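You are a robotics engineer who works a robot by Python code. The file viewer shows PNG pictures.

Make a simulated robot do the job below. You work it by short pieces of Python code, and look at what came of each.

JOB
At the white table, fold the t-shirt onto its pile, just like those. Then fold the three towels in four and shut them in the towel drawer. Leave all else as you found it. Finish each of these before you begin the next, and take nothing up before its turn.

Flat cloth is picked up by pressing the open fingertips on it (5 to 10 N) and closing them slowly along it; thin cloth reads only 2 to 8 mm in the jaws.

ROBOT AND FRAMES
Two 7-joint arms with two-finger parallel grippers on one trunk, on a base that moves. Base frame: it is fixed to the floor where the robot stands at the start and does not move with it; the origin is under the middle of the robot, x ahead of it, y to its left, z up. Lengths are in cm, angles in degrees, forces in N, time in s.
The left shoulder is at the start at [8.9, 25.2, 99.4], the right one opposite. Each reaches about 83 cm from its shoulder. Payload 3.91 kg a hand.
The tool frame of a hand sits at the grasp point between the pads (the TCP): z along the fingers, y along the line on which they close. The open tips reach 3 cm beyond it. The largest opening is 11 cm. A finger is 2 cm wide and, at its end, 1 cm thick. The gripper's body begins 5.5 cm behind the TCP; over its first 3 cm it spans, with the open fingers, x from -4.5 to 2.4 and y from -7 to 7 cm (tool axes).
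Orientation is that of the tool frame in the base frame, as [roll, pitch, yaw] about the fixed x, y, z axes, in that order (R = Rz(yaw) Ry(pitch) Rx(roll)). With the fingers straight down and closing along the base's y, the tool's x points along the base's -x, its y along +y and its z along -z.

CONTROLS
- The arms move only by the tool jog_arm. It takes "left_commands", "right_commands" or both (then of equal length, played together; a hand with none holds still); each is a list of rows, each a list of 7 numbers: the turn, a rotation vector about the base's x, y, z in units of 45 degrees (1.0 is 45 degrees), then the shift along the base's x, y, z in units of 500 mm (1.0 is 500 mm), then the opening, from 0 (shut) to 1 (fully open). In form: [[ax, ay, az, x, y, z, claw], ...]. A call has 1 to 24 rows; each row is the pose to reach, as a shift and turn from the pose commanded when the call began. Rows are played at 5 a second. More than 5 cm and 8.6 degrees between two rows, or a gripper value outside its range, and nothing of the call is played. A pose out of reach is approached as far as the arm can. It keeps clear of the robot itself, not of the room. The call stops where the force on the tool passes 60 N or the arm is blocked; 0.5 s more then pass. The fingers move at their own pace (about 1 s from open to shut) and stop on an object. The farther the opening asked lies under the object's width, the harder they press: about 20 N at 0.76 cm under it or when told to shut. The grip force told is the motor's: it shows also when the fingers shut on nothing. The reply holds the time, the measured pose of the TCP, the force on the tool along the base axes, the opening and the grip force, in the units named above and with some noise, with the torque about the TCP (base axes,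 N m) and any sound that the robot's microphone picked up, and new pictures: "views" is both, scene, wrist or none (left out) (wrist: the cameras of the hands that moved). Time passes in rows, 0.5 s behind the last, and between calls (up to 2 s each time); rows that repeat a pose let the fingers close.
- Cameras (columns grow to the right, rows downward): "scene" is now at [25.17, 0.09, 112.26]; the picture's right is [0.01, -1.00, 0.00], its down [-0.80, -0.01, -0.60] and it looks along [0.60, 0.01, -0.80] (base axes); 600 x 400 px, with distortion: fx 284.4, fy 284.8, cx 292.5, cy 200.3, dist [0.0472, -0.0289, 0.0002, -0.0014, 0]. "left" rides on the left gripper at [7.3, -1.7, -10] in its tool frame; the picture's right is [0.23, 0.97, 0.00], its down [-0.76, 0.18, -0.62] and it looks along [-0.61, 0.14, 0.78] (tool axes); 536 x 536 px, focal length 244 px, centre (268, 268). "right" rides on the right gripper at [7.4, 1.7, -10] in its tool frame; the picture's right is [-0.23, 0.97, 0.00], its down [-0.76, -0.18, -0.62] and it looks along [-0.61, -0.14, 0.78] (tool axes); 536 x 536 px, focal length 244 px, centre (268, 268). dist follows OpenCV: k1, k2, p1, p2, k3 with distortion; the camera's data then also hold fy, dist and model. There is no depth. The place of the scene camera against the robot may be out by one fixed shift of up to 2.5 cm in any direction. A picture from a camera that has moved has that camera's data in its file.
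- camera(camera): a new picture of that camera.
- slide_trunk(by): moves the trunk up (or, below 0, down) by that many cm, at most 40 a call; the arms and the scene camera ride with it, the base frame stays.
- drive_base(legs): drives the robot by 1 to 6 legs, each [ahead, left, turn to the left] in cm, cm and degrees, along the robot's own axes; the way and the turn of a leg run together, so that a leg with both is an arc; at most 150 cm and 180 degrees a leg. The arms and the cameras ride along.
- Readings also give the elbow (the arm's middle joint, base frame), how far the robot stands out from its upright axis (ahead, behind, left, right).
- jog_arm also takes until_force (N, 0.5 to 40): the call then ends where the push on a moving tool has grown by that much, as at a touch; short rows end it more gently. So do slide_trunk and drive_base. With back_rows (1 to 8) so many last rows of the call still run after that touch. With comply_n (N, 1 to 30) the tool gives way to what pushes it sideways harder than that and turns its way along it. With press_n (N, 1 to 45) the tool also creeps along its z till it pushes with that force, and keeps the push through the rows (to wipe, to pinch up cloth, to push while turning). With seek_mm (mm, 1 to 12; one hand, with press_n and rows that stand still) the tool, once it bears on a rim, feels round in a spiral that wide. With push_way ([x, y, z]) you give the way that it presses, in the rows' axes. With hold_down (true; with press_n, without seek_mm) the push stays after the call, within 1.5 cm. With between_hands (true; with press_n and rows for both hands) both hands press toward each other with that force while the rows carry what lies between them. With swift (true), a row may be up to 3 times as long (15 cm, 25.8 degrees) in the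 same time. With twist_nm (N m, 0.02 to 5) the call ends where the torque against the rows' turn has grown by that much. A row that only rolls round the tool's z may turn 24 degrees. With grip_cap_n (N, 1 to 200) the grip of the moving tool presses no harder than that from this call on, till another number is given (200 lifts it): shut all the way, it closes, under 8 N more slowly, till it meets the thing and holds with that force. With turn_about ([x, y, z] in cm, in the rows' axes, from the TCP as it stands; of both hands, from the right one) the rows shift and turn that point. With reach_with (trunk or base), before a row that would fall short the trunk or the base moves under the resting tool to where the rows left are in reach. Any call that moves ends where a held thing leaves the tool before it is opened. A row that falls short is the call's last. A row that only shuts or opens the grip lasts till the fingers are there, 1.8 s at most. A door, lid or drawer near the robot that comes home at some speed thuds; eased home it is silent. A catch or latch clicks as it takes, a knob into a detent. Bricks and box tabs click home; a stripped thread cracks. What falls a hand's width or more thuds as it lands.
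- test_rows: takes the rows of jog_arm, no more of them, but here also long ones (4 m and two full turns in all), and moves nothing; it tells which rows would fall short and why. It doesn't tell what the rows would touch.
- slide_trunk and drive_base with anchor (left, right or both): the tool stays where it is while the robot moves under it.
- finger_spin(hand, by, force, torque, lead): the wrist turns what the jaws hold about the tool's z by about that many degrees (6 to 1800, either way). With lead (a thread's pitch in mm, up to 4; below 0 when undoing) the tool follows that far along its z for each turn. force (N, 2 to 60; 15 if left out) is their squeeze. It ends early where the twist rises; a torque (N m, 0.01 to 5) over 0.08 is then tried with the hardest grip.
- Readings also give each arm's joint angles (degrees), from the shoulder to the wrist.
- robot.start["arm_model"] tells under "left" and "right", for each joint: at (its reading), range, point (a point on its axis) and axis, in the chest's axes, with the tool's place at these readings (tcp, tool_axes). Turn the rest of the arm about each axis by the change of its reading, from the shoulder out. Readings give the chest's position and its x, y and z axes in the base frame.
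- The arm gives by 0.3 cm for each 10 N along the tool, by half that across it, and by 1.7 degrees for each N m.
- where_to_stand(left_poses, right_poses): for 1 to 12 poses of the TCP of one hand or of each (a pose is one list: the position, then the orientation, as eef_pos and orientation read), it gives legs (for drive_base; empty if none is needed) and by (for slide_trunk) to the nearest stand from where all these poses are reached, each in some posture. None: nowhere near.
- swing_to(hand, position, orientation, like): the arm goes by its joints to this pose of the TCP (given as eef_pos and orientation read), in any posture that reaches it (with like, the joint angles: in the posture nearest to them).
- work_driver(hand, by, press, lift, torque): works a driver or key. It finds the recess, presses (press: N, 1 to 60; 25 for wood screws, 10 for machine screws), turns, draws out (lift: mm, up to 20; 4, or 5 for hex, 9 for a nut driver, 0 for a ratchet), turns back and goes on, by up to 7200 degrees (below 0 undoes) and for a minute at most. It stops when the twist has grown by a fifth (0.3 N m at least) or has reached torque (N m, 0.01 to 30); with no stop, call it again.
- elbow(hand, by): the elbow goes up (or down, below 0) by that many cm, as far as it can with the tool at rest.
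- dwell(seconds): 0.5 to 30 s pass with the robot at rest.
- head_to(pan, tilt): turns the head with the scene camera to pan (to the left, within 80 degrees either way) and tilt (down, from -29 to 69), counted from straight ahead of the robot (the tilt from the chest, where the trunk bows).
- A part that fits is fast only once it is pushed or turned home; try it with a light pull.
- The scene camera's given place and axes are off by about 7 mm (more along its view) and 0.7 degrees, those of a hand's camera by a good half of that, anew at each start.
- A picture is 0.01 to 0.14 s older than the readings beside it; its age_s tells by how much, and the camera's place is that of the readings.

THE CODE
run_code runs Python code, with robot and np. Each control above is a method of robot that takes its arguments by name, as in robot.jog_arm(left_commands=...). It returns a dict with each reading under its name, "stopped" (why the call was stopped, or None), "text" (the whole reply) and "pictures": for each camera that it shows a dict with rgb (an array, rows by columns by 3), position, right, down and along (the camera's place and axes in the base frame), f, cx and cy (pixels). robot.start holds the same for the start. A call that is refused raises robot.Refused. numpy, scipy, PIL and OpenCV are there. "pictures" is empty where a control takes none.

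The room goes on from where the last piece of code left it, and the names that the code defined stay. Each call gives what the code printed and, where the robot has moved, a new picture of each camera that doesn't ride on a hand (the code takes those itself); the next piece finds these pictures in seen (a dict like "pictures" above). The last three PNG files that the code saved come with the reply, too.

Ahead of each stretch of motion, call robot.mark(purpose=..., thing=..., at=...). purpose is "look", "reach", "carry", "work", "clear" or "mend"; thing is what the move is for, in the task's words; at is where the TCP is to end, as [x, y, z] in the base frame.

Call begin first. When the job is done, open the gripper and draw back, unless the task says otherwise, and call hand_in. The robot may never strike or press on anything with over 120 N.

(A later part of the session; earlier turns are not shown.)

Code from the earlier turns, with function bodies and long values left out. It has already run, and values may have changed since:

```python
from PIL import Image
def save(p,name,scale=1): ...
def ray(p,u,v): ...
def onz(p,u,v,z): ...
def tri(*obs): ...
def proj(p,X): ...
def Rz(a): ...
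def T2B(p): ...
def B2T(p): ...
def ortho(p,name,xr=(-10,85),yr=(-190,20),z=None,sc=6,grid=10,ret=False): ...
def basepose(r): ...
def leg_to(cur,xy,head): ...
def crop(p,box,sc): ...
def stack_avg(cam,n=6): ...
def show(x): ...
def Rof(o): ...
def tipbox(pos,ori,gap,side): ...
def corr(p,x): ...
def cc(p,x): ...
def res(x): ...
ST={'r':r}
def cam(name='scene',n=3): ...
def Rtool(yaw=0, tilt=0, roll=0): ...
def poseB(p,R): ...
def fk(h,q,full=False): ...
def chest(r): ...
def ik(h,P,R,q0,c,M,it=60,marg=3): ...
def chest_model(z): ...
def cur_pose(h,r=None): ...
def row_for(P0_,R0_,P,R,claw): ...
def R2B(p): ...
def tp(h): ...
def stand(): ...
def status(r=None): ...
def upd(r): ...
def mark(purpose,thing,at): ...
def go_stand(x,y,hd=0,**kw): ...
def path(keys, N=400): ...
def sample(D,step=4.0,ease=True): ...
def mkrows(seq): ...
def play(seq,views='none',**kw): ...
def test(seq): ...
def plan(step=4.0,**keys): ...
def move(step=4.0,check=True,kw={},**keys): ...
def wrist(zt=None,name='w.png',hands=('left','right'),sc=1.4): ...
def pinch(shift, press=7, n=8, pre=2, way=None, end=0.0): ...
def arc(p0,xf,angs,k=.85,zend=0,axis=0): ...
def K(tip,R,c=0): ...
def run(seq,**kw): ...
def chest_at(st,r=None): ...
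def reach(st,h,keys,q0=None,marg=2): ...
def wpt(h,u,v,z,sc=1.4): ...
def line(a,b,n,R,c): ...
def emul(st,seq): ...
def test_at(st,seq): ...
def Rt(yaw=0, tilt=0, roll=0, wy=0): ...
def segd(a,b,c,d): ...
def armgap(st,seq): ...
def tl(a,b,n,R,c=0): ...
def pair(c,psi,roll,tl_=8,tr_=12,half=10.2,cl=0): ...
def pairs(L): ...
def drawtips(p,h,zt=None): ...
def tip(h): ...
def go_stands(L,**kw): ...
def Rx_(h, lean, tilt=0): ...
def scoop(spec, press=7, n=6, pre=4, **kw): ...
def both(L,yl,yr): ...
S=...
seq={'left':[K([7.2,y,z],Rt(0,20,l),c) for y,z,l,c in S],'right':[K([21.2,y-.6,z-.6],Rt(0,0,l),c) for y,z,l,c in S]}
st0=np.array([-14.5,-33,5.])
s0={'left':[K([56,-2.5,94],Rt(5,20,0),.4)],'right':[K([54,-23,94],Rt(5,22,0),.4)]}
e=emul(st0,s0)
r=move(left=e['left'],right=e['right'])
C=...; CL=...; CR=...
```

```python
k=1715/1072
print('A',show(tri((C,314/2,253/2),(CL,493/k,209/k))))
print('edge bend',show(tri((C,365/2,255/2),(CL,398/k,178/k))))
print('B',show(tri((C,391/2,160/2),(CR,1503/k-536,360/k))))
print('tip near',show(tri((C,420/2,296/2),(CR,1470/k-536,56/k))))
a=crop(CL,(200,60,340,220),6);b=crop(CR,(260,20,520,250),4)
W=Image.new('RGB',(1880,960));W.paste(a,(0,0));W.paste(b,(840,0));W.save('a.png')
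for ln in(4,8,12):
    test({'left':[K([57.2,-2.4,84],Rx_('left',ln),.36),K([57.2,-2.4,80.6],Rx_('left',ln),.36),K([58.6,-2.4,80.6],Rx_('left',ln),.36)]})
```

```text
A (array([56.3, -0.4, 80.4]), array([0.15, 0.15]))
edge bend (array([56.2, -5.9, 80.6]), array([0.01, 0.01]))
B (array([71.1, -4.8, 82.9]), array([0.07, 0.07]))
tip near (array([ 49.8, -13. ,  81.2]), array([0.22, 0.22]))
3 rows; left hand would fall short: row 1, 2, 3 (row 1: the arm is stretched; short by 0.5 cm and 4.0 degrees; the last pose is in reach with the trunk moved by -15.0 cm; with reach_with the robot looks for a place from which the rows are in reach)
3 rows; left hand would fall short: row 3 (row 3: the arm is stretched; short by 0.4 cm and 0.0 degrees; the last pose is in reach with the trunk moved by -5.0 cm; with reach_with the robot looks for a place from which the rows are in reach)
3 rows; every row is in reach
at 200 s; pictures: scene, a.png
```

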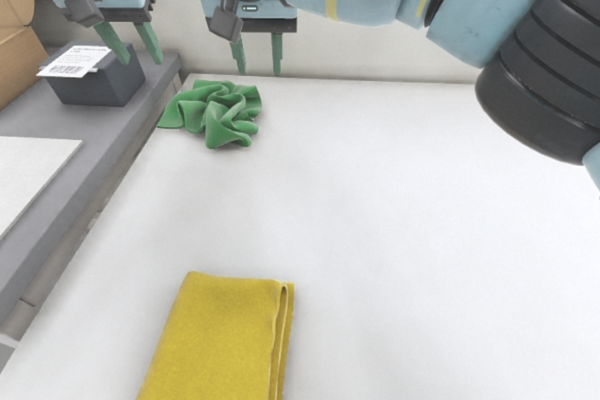

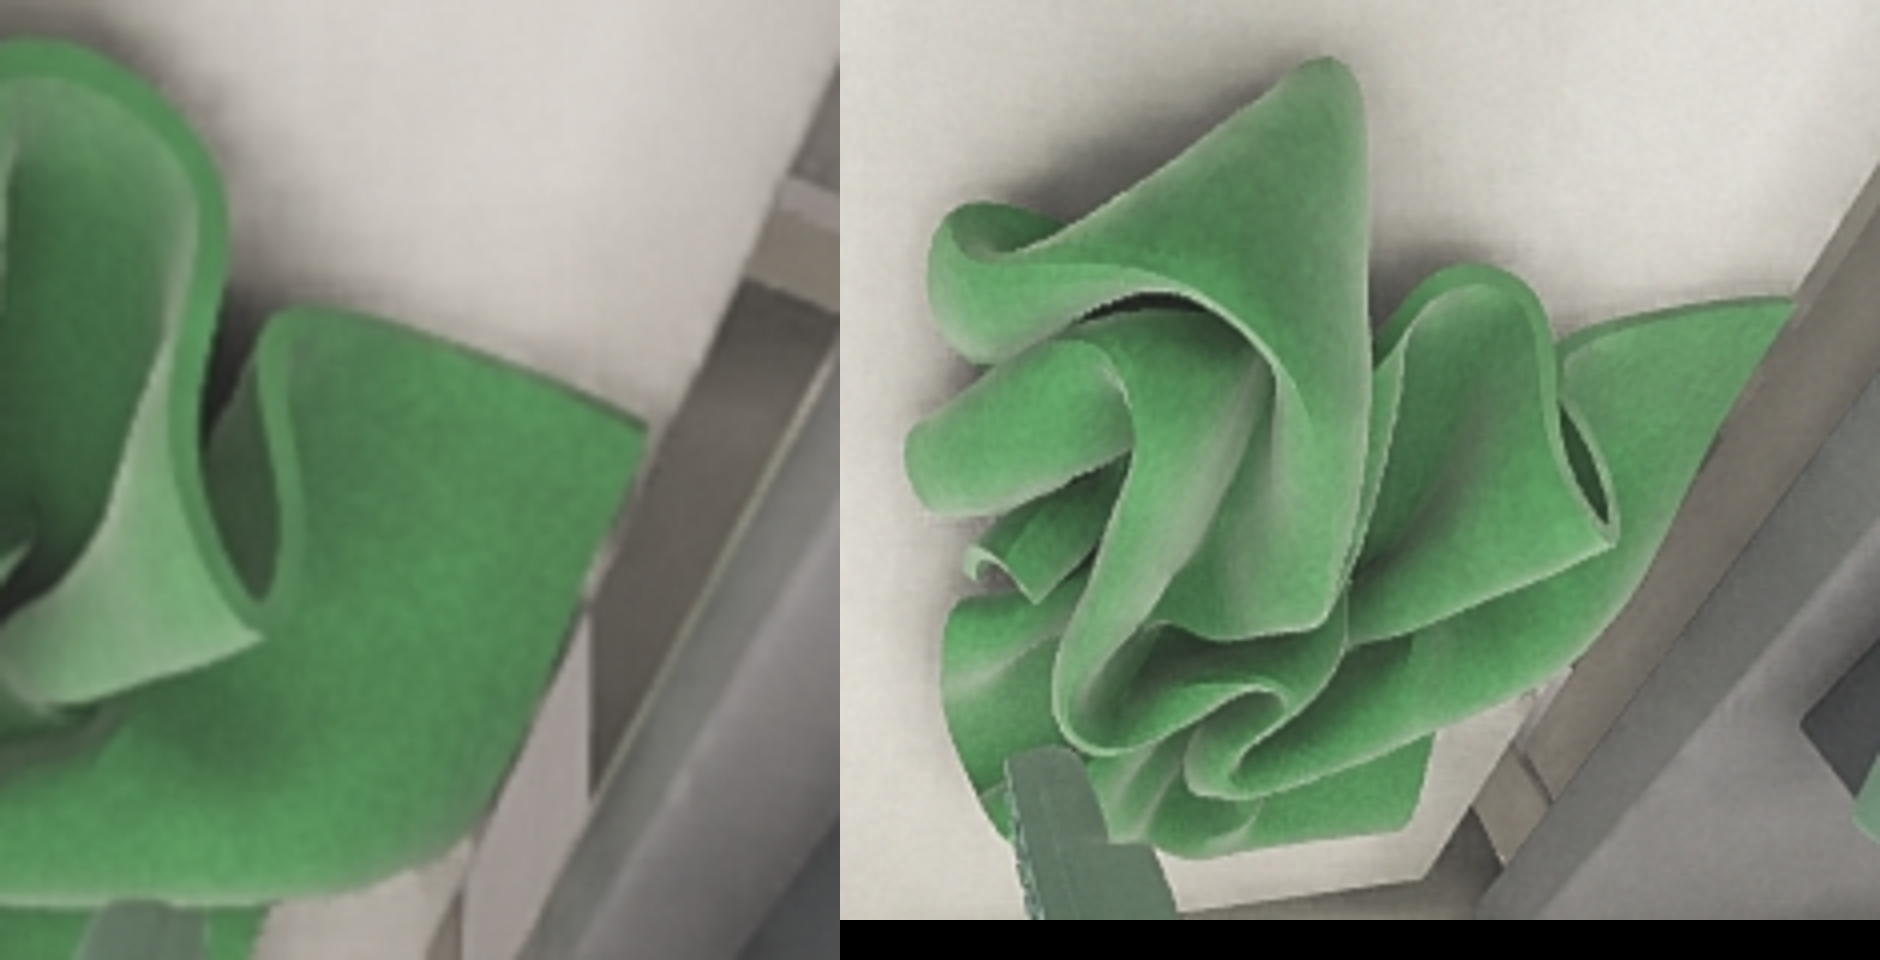

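```python
mark('reach','green towel',[57,-2.3,85])
r=move(step=3.5,left=[K([56.5,-2.3,89],Rt(-75,0,13),.35),K([57.6,-2.2,83],Rx_('left',13),.35)],right=[K([45,-42,94],Rt(5,15,0),.4),K([42,-50,94],Rt(5,12,0),.4)])
status();wrist(80.3,hands=('left',),sc=2)
```

```text
14 rows; every row is in reach
>> ["left joints allow a turn about the tool's z of: [100.0, -240.0]", "right joints allow a turn about the tool's z of: [110.0, -230.0]"]
l p [56.93 -2.18 85.86] zdir [ 0.22  0.   -0.98] ydir [0.98 0.   0.22] F [-0.55 -0.74  0.1 ] gap 3.78 gf 0.1 q [122.5, 20.3, -89.3, 43.0, 85.2, -77.7, -71.6]
r p [ 41.41 -50.04  96.91] zdir [ 0.21  0.02 -0.98] ydir [-0.09  1.    0.  ] F [-0.21 -0.23  0.  ] gap 4.28 gf 0.0 q [122.1, 43.5, -70.0, 104.6, 83.6, -102.8, 58.6]
t 203.3 stand [-14.7  -32.97   4.62] chestz 105.86 stopped None {}
at 203 s; pictures: scene, w.png
```

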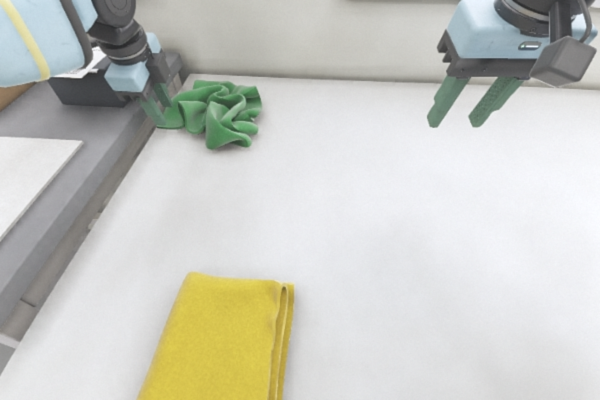

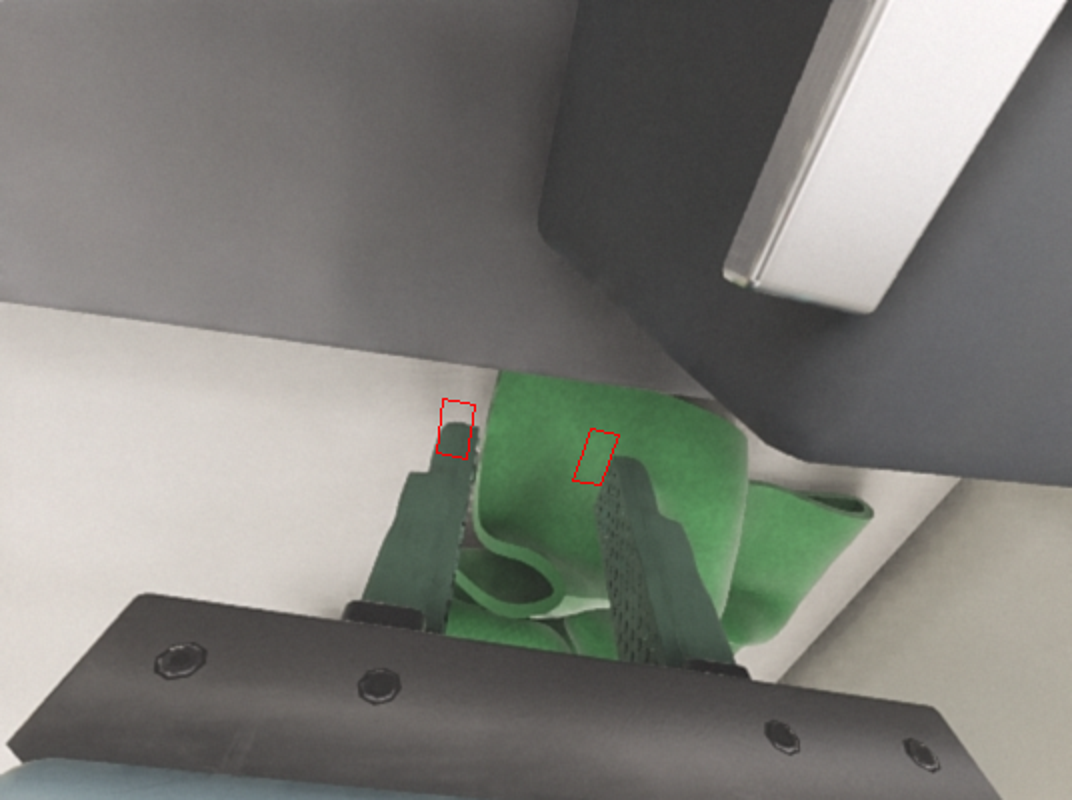

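```python
Rg=Rx_('left',13,-9)
r=run({'left':[K([57.6,-2.1,82.2],Rx_('left',13,-5),.35),K([57.6,-2.0,81.5],Rg,.35)]})
if r:
    mark('work','green towel',[58,-2.4,83.8])
    scoop({'left':([1.0,0,0],None)})
    status();wrist(hands=('left',),sc=2)
```

```text
2 rows; every row is in reach
>> ["left joints allow a turn about the tool's z of: [100.0, -240.0]"]
>> ["left joints allow a turn about the tool's z of: [100.0, -240.0]"]
l p [57.84 -2.46 83.57] zdir [ 0.22  0.15 -0.96] ydir [ 0.98 -0.01  0.22] F [-6.51 -0.57  7.3 ] gap 0.72 gf 2.6 q [121.3, 14.0, -92.9, 36.1, 79.1, -77.3, -70.4]
r p [ 41.29 -50.1   96.97] zdir [ 0.21  0.02 -0.98] ydir [-0.09  1.    0.  ] F [-0.08 -0.18  0.1 ] gap 4.28 gf 0.0 q [122.1, 43.4, -70.0, 104.5, 83.6, -102.8, 58.6]
t 206.6 stand [-14.7  -32.97   4.62] chestz 105.86 stopped None {}
at 207 s; pictures: scene, w.png
```

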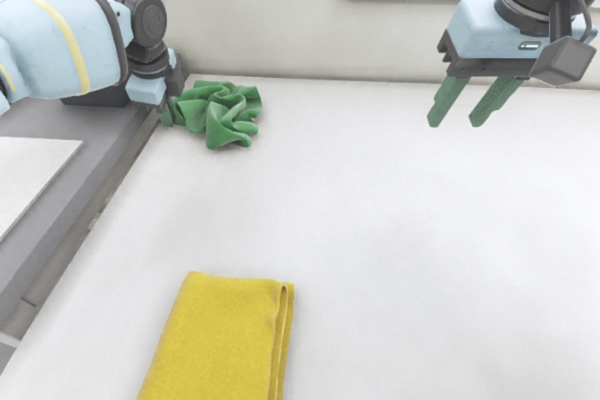

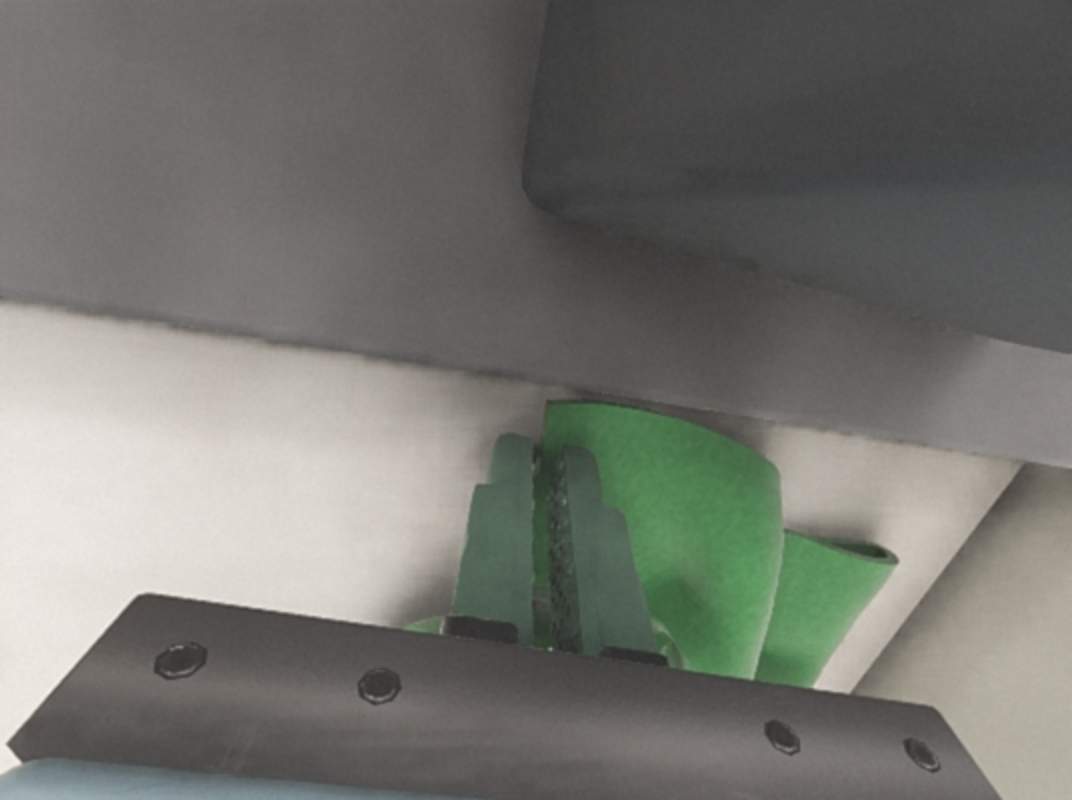

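```python
mark('carry','green towel',[55,-4,88])
move(step=2,left=[K([57.5,-2.5,85],Rg,0)])
status();wrist(hands=('left',),sc=2)
```

```text
4 rows; every row is in reach
>> ["left joints allow a turn about the tool's z of: [100.0, -240.0]"]
l p [56.96 -3.06 87.58] zdir [ 0.23  0.16 -0.96] ydir [0.97 0.   0.23] F [-0.41 -0.91  0.1 ] gap 0.29 gf 18.7 q [124.7, 17.5, -91.7, 44.5, 78.4, -81.6, -65.7]
r p [ 41.43 -50.09  96.9 ] zdir [ 0.21  0.02 -0.98] ydir [-0.09  1.    0.  ] F [-0.03 -0.31  0.1 ] gap 4.28 gf 0.0 q [122.2, 43.4, -70.0, 104.5, 83.6, -102.8, 58.6]
t 207.8 stand [-14.7  -32.97   4.62] chestz 105.82 stopped None {}
at 208 s; pictures: scene, w.png
```

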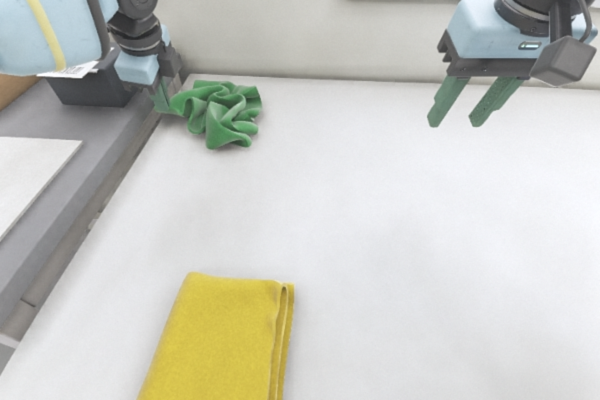

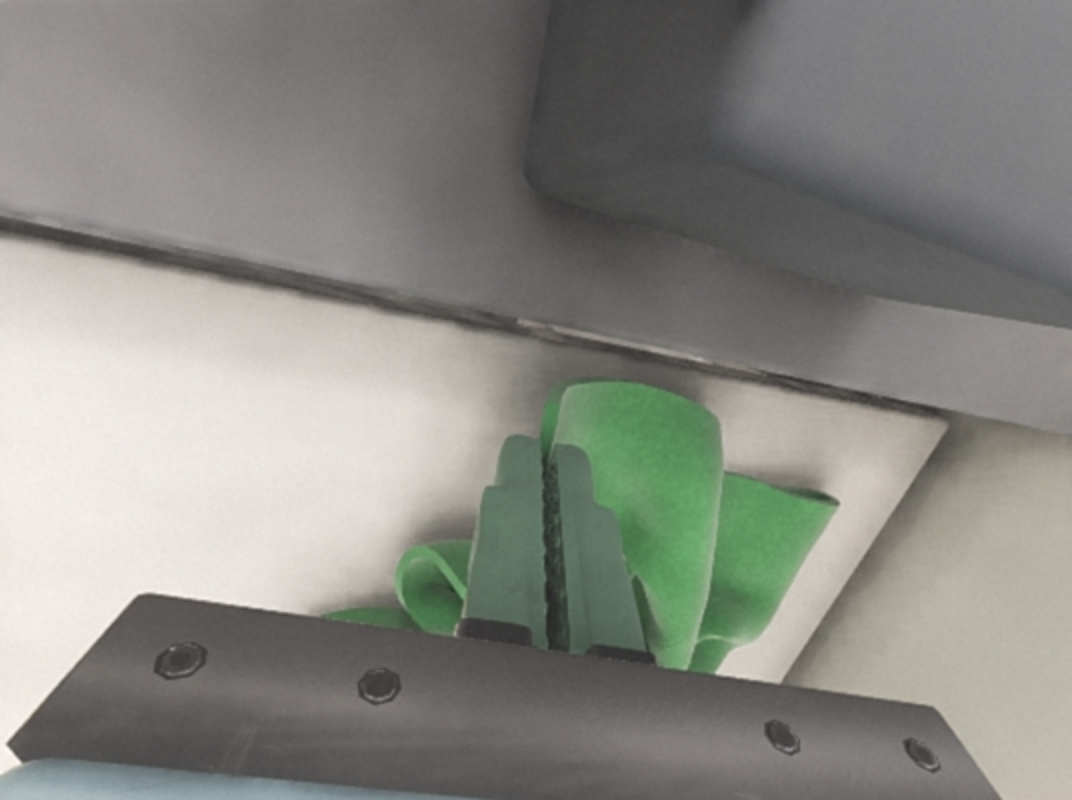

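```python
mark('carry','green towel',[45,-15,120])
move(step=3,left=[K([56,-6,95],Rx_('left',20,-4),0),K([52,-12,108],Rx_('left',32,0),0),K([47,-17,119],Rx_('left',38,0),0)])
status();wrist(hands=('left',),sc=1.5)
```

```text
14 rows; every row is in reach
>> ["left joints allow a turn about the tool's z of: [120.0, -220.0]", 'stopped in row 8 (left hand): the held thing left the tool; the commanded pose is now the measured one']
STOPPED stopped in row 8 (left hand): the held thing left the tool; the commanded pose is now the measured one
l p [ 52.43  -9.52 105.49] zdir [ 0.46  0.03 -0.89] ydir [ 0.89 -0.    0.46] F [-0.86 -0.93  0.2 ] gap 0.0 gf 10.1 q [139.1, 26.3, -85.2, 71.2, 80.8, -86.1, -49.7]
r p [ 41.38 -50.11  96.92] zdir [ 0.21  0.02 -0.98] ydir [-0.09  1.    0.  ] F [ 0.01 -0.22  0.3 ] gap 4.28 gf 0.0 q [122.2, 43.4, -70.0, 104.5, 83.6, -102.9, 58.6]
t 209.7 stand [-14.7  -32.97   4.62] chestz 105.78 stopped stopped in row 8 (left hand): the held thing left the tool; the commanded pose is now the measured one {}
at 210 s; pictures: scene, w.png
```

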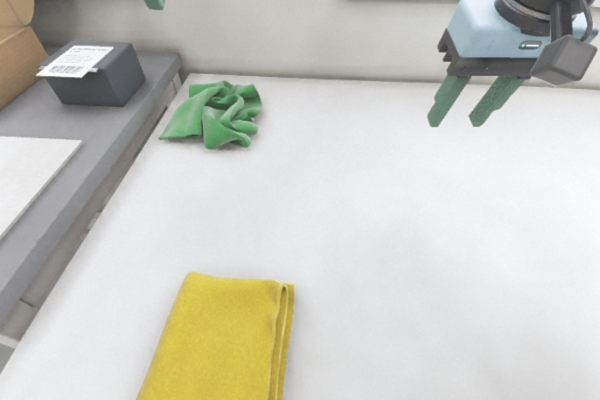

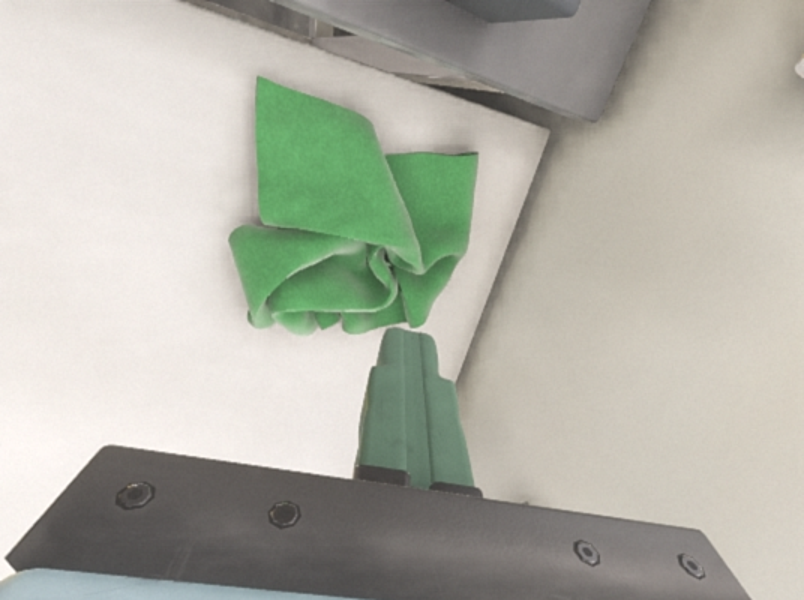

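```python
C=cam();CL=ST['left']
print(show(tri((C,159.5,137.5),(CL,258/1.5,76/1.5))))
for uv in((258,76),(259,150),(262,222),(320,100),(371,120)): print(B2T(onz(CL,uv[0]/1.5,uv[1]/1.5,80.6)))
for ln in(0,3,6):
    test({'left':[K([53.6,-4.8,84],Rx_('left',ln),.36),K([53.6,-4.8,80.6],Rx_('left',ln),.36),K([55.2,-4.8,80.6],Rx_('left',ln),.36)]})
```

```text
(array([52.8, -1.9, 80.3]), array([0.46, 0.46]))
[52.41 -1.54 80.6 ]
[52.44 -5.6  80.6 ]
[ 52.63 -10.4   80.6 ]
[56.58 -1.85 80.6 ]
[60.64 -2.17 80.6 ]
3 rows; every row is in reach
3 rows; every row is in reach
3 rows; every row is in reach
at 210 s; pictures: scene
```

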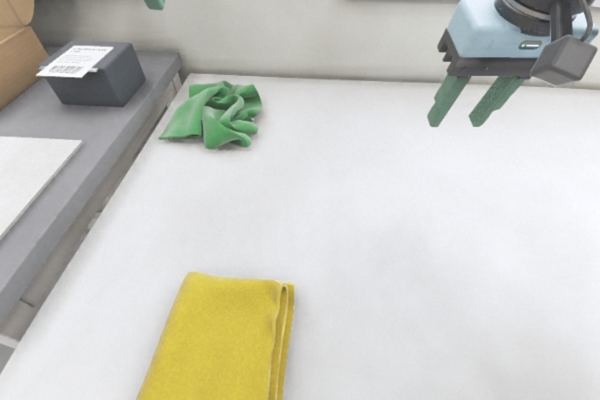

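```python
mark('mend','green towel',[54,-3.9,83.6])
r=move(step=3.8,left=[K([53.5,-4.5,89],Rx_('left',8),.35),K([54.0,-3.9,81.3],Rx_('left',3),.35)])
wrist(80.3,hands=('left',),sc=1.5,name='w0.png')
scoop({'left':([1.5,0,0],Rx_('left',5))},press=8)
status();wrist(hands=('left',),sc=1.5)
```

```text
7 rows; every row is in reach
>> ["left joints allow a turn about the tool's z of: [100.0, -240.0]"]
>> ["left joints allow a turn about the tool's z of: [100.0, -240.0]"]
l p [55.29 -3.9  83.47] zdir [ 0.09 -0.   -1.  ] ydir [ 1.   -0.    0.09] F [-2.14 -0.13  7.9 ] gap 1.01 gf 19.3 q [120.1, 16.0, -86.8, 37.3, 84.9, -84.1, -73.5]
r p [ 41.37 -50.1   96.92] zdir [ 0.21  0.02 -0.98] ydir [-0.09  1.    0.  ] F [ 0.14 -0.17  0.  ] gap 4.28 gf 0.1 q [122.3, 43.4, -69.9, 104.5, 83.6, -102.9, 58.6]
t 214.2 stand [-14.7  -32.97   4.62] chestz 105.76 stopped None {}
at 214 s; pictures: scene, w0.png, w.png
```

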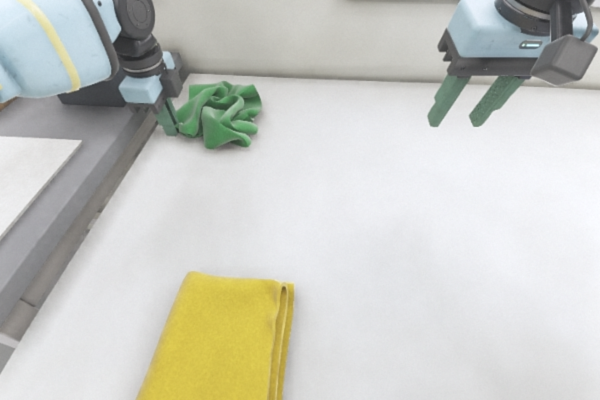

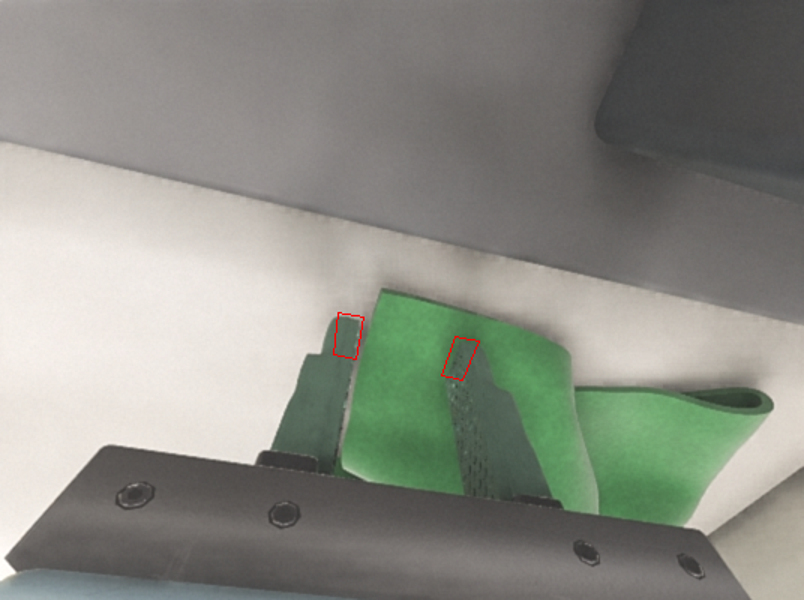

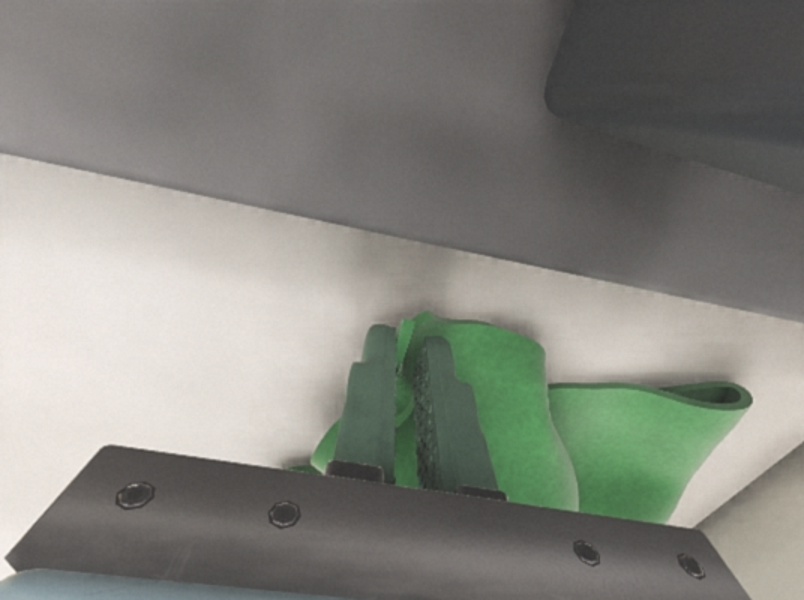

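```python
mark('carry','green towel',[45,-15,135])
r=move(step=3.6,left=[K([55,-6,95],Rx_('left',20),0),K([53,-11,110],Rx_('left',36),0),K([50,-14,123],Rx_('left',46),0),K([47,-16,133],Rx_('left',52),0)])
status();wrist(hands=('left',),sc=1.5)
```

```text
17 rows; every row is in reach
>> ["left joints allow a turn about the tool's z of: [120.0, -230.0]"]
l p [ 44.59 -15.95 134.47] zdir [ 0.79  0.   -0.61] ydir [ 0.61 -0.01  0.79] F [-1.25 -1.08 -0.4 ] gap 0.97 gf 18.5 q [161.1, 17.2, -70.7, 65.0, 73.8, -94.9, -48.8]
r p [ 41.42 -50.08  96.9 ] zdir [ 0.21  0.02 -0.98] ydir [-0.09  1.    0.  ] F [ 0.01 -0.22  0.1 ] gap 4.28 gf 0.1 q [122.4, 43.4, -69.9, 104.5, 83.7, -103.0, 58.6]
t 218.1 stand [-14.7  -32.97   4.62] chestz 105.7 stopped None {}
at 219 s; pictures: scene, w.png
```

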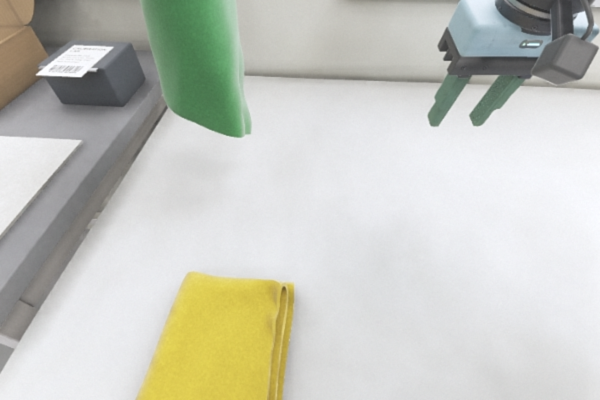

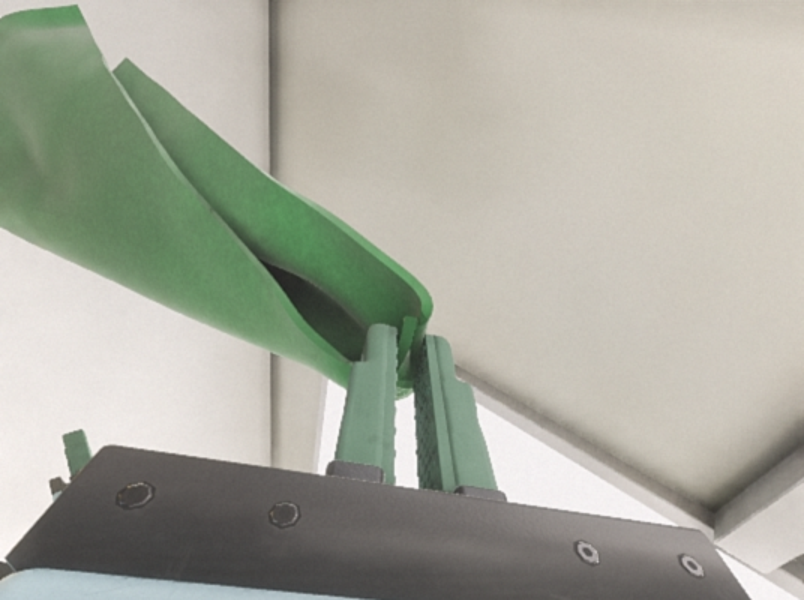

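```python
mark('carry','green towel',[31,-58,134.5])
go_stand(-30,-70,0)
upd(robot.head_to(pan=8,tilt=15));status()
C=cam(n=4);CL=cam('left',3);CR=cam('right',2)
save(C,'s.png',2.2);save(CL,'w.png',1.6)
```

```text
l p [ 30.54 -57.83 134.42] zdir [ 0.79 -0.06 -0.61] ydir [ 0.61 -0.05  0.79] F [-1.15 -1.34 -0.2 ] gap 0.97 gf 19.3 q [161.0, 17.2, -70.7, 65.0, 73.8, -94.8, -48.7]
r p [ 24.66 -91.56  96.89] zdir [ 0.21  0.   -0.98] ydir [-0.01  1.    0.  ] F [-0.17 -0.14  0.1 ] gap 4.28 gf 0.1 q [122.3, 43.4, -69.9, 104.5, 83.7, -103.0, 58.6]
t 224.7 stand [-29.7  -70.04   0.62] chestz 105.7 stopped None {}
at 228 s; pictures: scene, s.png, w.png
```

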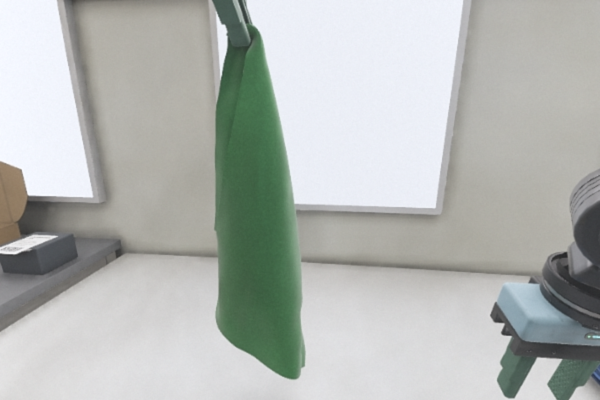

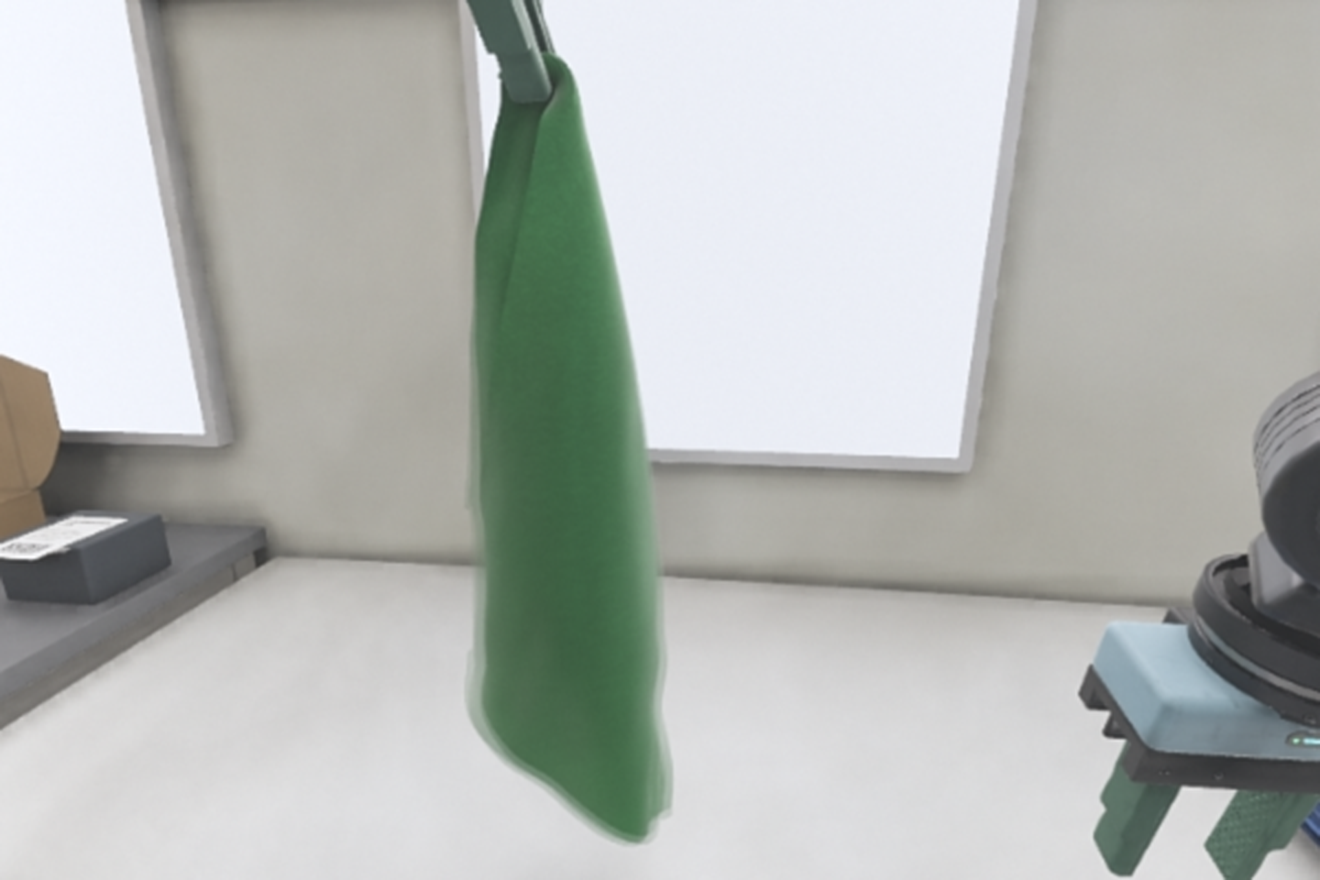

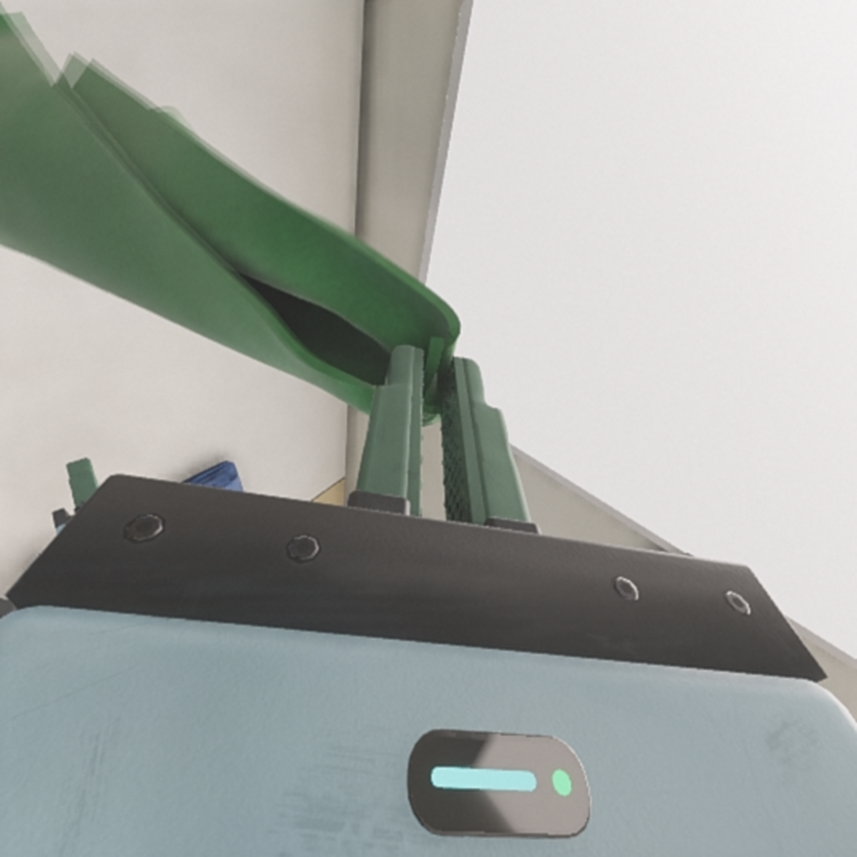

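```python
upd(robot.dwell(seconds=4))
C=cam(n=1);CL=cam('left',1)
a=crop(C,(170,0,350,400),2.6);b=crop(CL,(0,0,300,280),3.4)
W=Image.new('RGB',(1500,1040));W.paste(a,(0,0));W.paste(b,(470,0));W.save('a.png')
print(tip('left'))
```

```text
[ 32.91 -58.01 132.58]
at 234 s; pictures: scene, a.png
```

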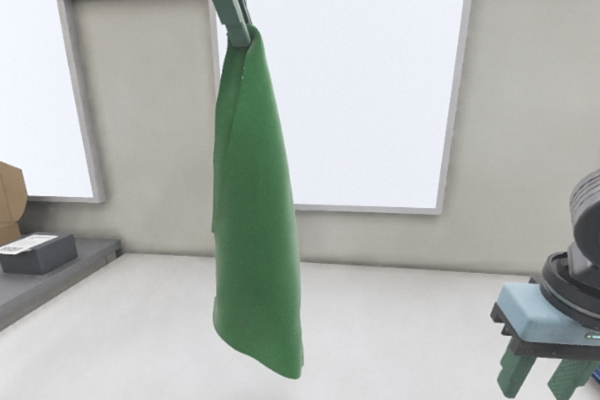

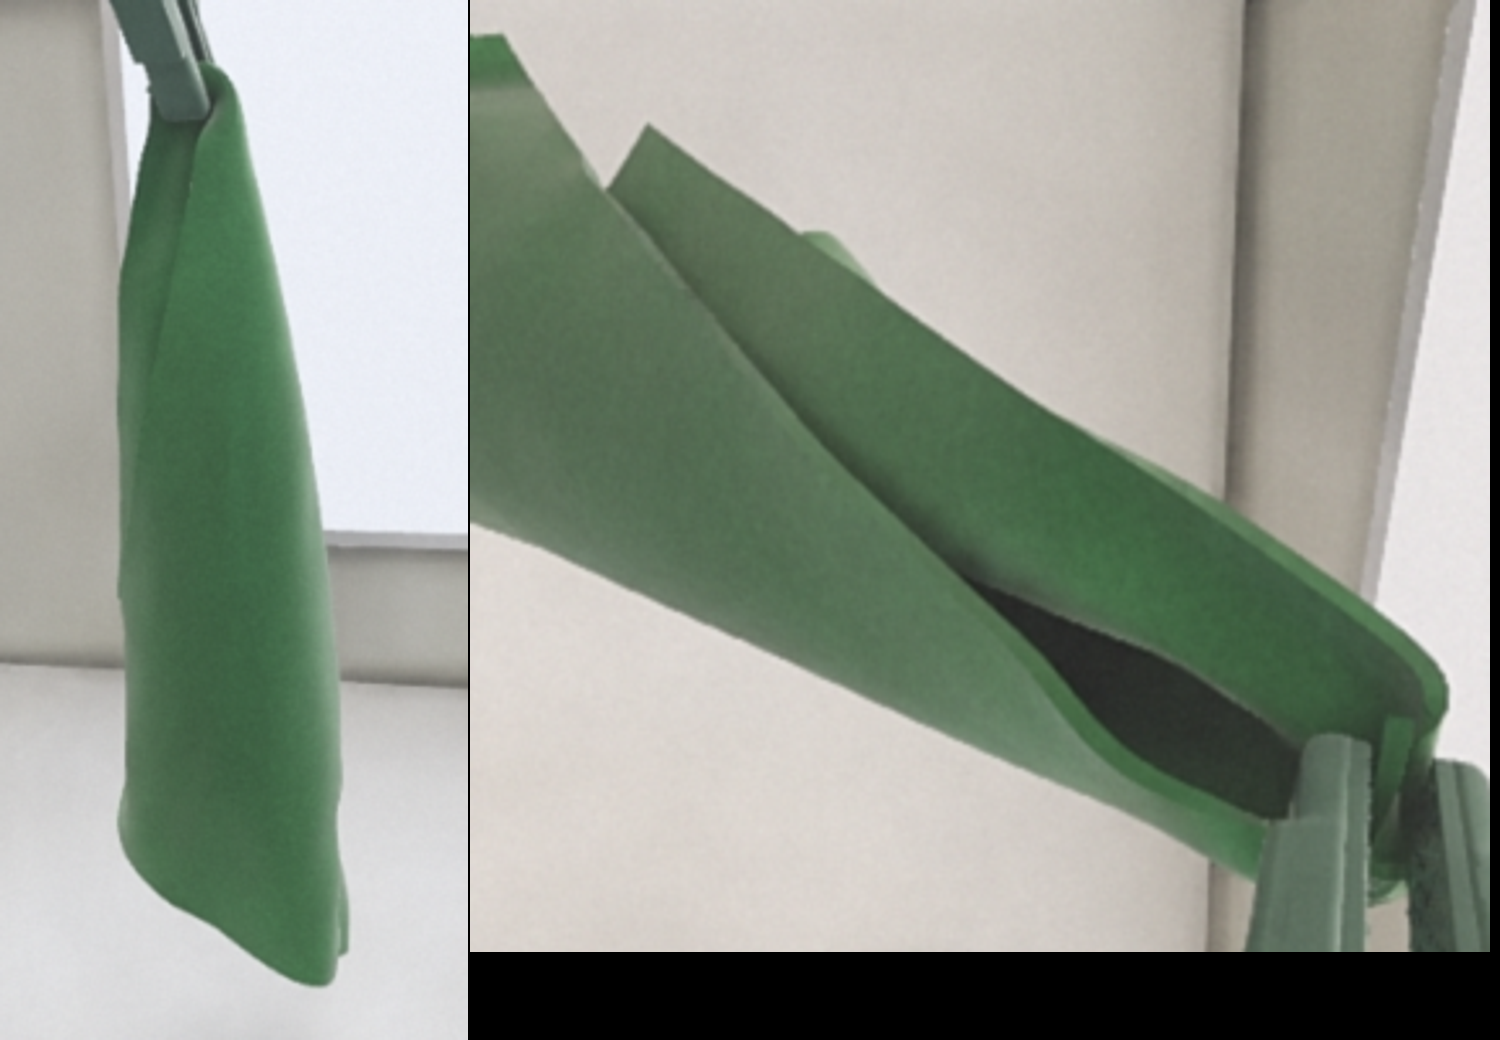

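```python
print('B',show(tri((C,170+119/2.6,597/2.6),(CL,(650-470)/3.4,124/3.4))))
print('D',show(tri((C,170+120/2.6,800/2.6),(CL,(503-470)/3.4,35/3.4))))
print('D on z',[B2T(onz(CL,(503-470)/3.4,35/3.4,z)) for z in(90,92,94)])
print('D pix',proj(C,np.array([onz(CL,(503-470)/3.4,35/3.4,z) for z in(90,92,94)])))
print('bottom',[B2T(onz(C,170+322/2.6,985/2.6,z)) for z in(84,86,88)])
print('pleat',[B2T(onz(CL,(820-470)/3.4,233/3.4,z)) for z in(100,95,90)])
```

```text
B (array([ 33.3, -52.3, 108.3]), array([0.59, 0.59]))
D (array([ 34.5, -51.3,  94.7]), array([0.17, 0.17]))
D on z [array([ 35.73, -51.33,  90.  ]), array([ 35.19, -51.26,  92.  ]), array([ 34.64, -51.19,  94.  ])]
D pix [[219.84 328.33]
 [217.4  320.13]
 [214.84 311.57]]
bottom [array([ 33.19, -64.11,  84.  ]), array([ 31.34, -64.35,  86.  ]), array([ 29.48, -64.58,  88.  ])]
pleat [array([ 40.14, -54.69, 100.  ]), array([ 42.43, -55.35,  95.  ]), array([ 44.72, -56.01,  90.  ])]
at 234 s; pictures: none, as the robot has not moved
```

```python
def Rdir(z,y):
    z=np.array(z,float);z/=np.linalg.norm(z);y=np.array(y,float);y=y-z*(y@z);y/=np.linalg.norm(y);return np.stack([np.cross(y,z),y,z],1)
Rr_=Rdir([0,np.cos(np.radians(15)),-np.sin(np.radians(15))],[-1,0,0]);print(Rr_[:,0],Rx_('right',0)[:,0],Rx_('right',0)[:,1])
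ok=None
for tx,ty,yaw in((17,-66,-205),(15,-66,-205),(15,-68,-195),(13,-68,-195)):
    seq=plan(3.5,left=[K([26,-62,132.6],Rt(-140,0,52),0),K([tx,ty,132.6],Rt(yaw,0,52),0)],right=[K([24,-90,95],Rdir([0,.6,-.8],[-.8,.6,.45]),.4),K([tx+5.5,ty-15,96.5],Rr_,.4)])
    if 'every row' in test(seq): ok=seq;break
print(tx,ty,yaw)
```

```text
[-0.   -0.26 -0.97] [-0. -1.  0.] [-1.  0.  0.]
17 rows; every row is in reach
17 -66 -205
at 236 s; pictures: scene
```

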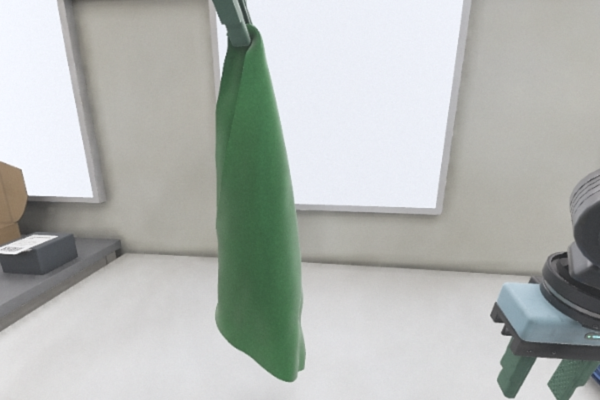

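```python
mark('reach','green towel',[22.5,-84,97])
play(ok);upd(robot.head_to(pan=0,tilt=28));upd(robot.dwell(seconds=2));status()
C=cam(n=1);CL=cam('left',1);CR=cam('right',1)
W=Image.new('RGB',(1700,1000));W.paste(crop(C,(150,0,450,400),2.4),(0,0));W.paste(crop(CR,(0,0,536,380),1.7),(740,0));W.paste(crop(CL,(0,0,300,240),1.45),(740,650));W.save('a.png')
```

```text
>> ["left joints allow a turn about the tool's z of: [40.0, -310.0]", "right joints allow a turn about the tool's z of: [250.0, -130.0]"]
l p [ 18.01 -63.82 134.42] zdir [-0.33 -0.71 -0.62] ydir [-0.26 -0.56  0.79] F [-0.09  0.04  0.9 ] gap 0.83 gf 16.2 q [152.2, 7.8, -45.2, 38.2, 128.5, -115.2, -132.6]
r p [ 22.5  -83.88  97.31] zdir [-0.    0.97 -0.26] ydir [-1. -0. -0.] F [ 1.8  -0.15  1.7 ] gap 4.28 gf 0.1 q [83.8, 47.0, -38.7, 102.3, 124.5, -63.1, -53.3]
t 243.2 stand [-29.7  -70.04   0.62] chestz 105.7 stopped None {}
at 244 s; pictures: scene, a.png
```

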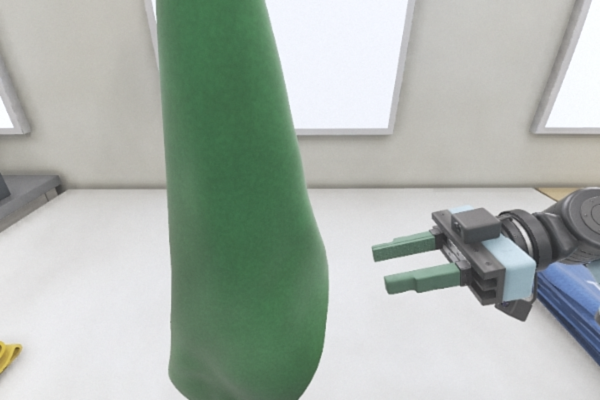

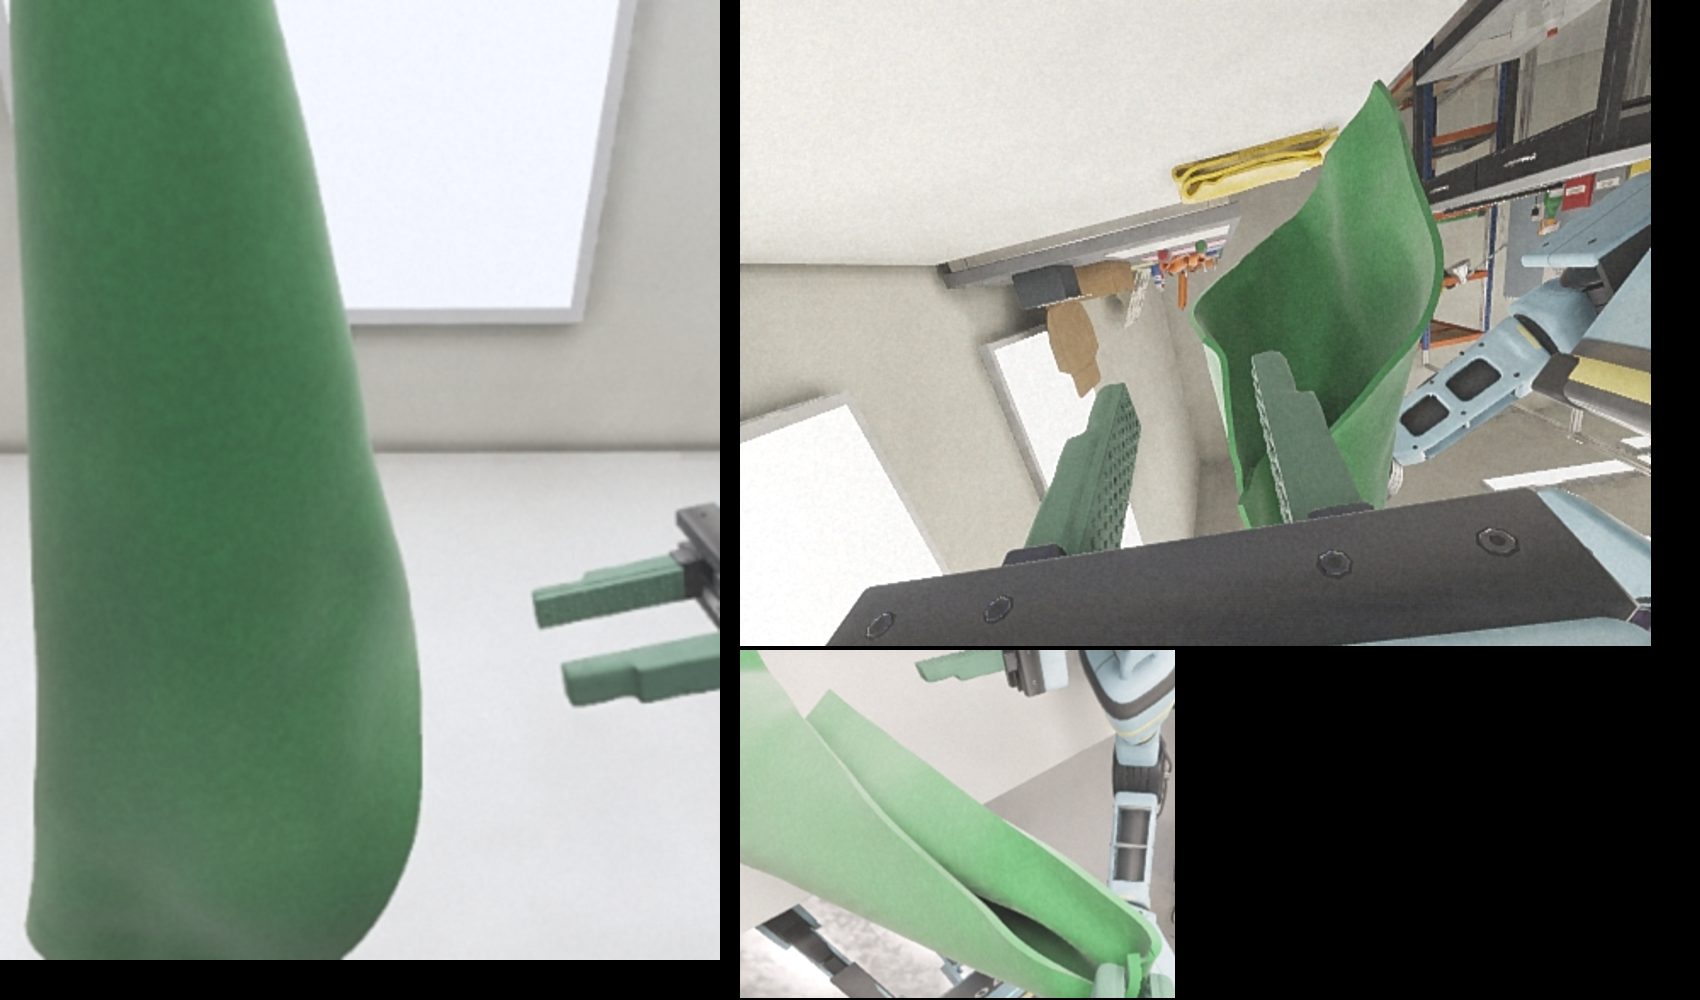

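```python
CR=cam('right',1);CL=cam('left',1)
W=Image.new('RGB',(1700,1000));W.paste(crop(CR,(230,130,370,320),5),(0,0));W.paste(crop(CL,(0,0,150,150),6),(740,0));W.save('a.png')
print(proj(CR,T2B([22.4,-70.3,94.6])),proj(CL,T2B([22.4,-70.3,94.6])))
```

```text
[[265.16 185.49]] [[21.56 13.76]]
at 247 s; pictures: a.png
```

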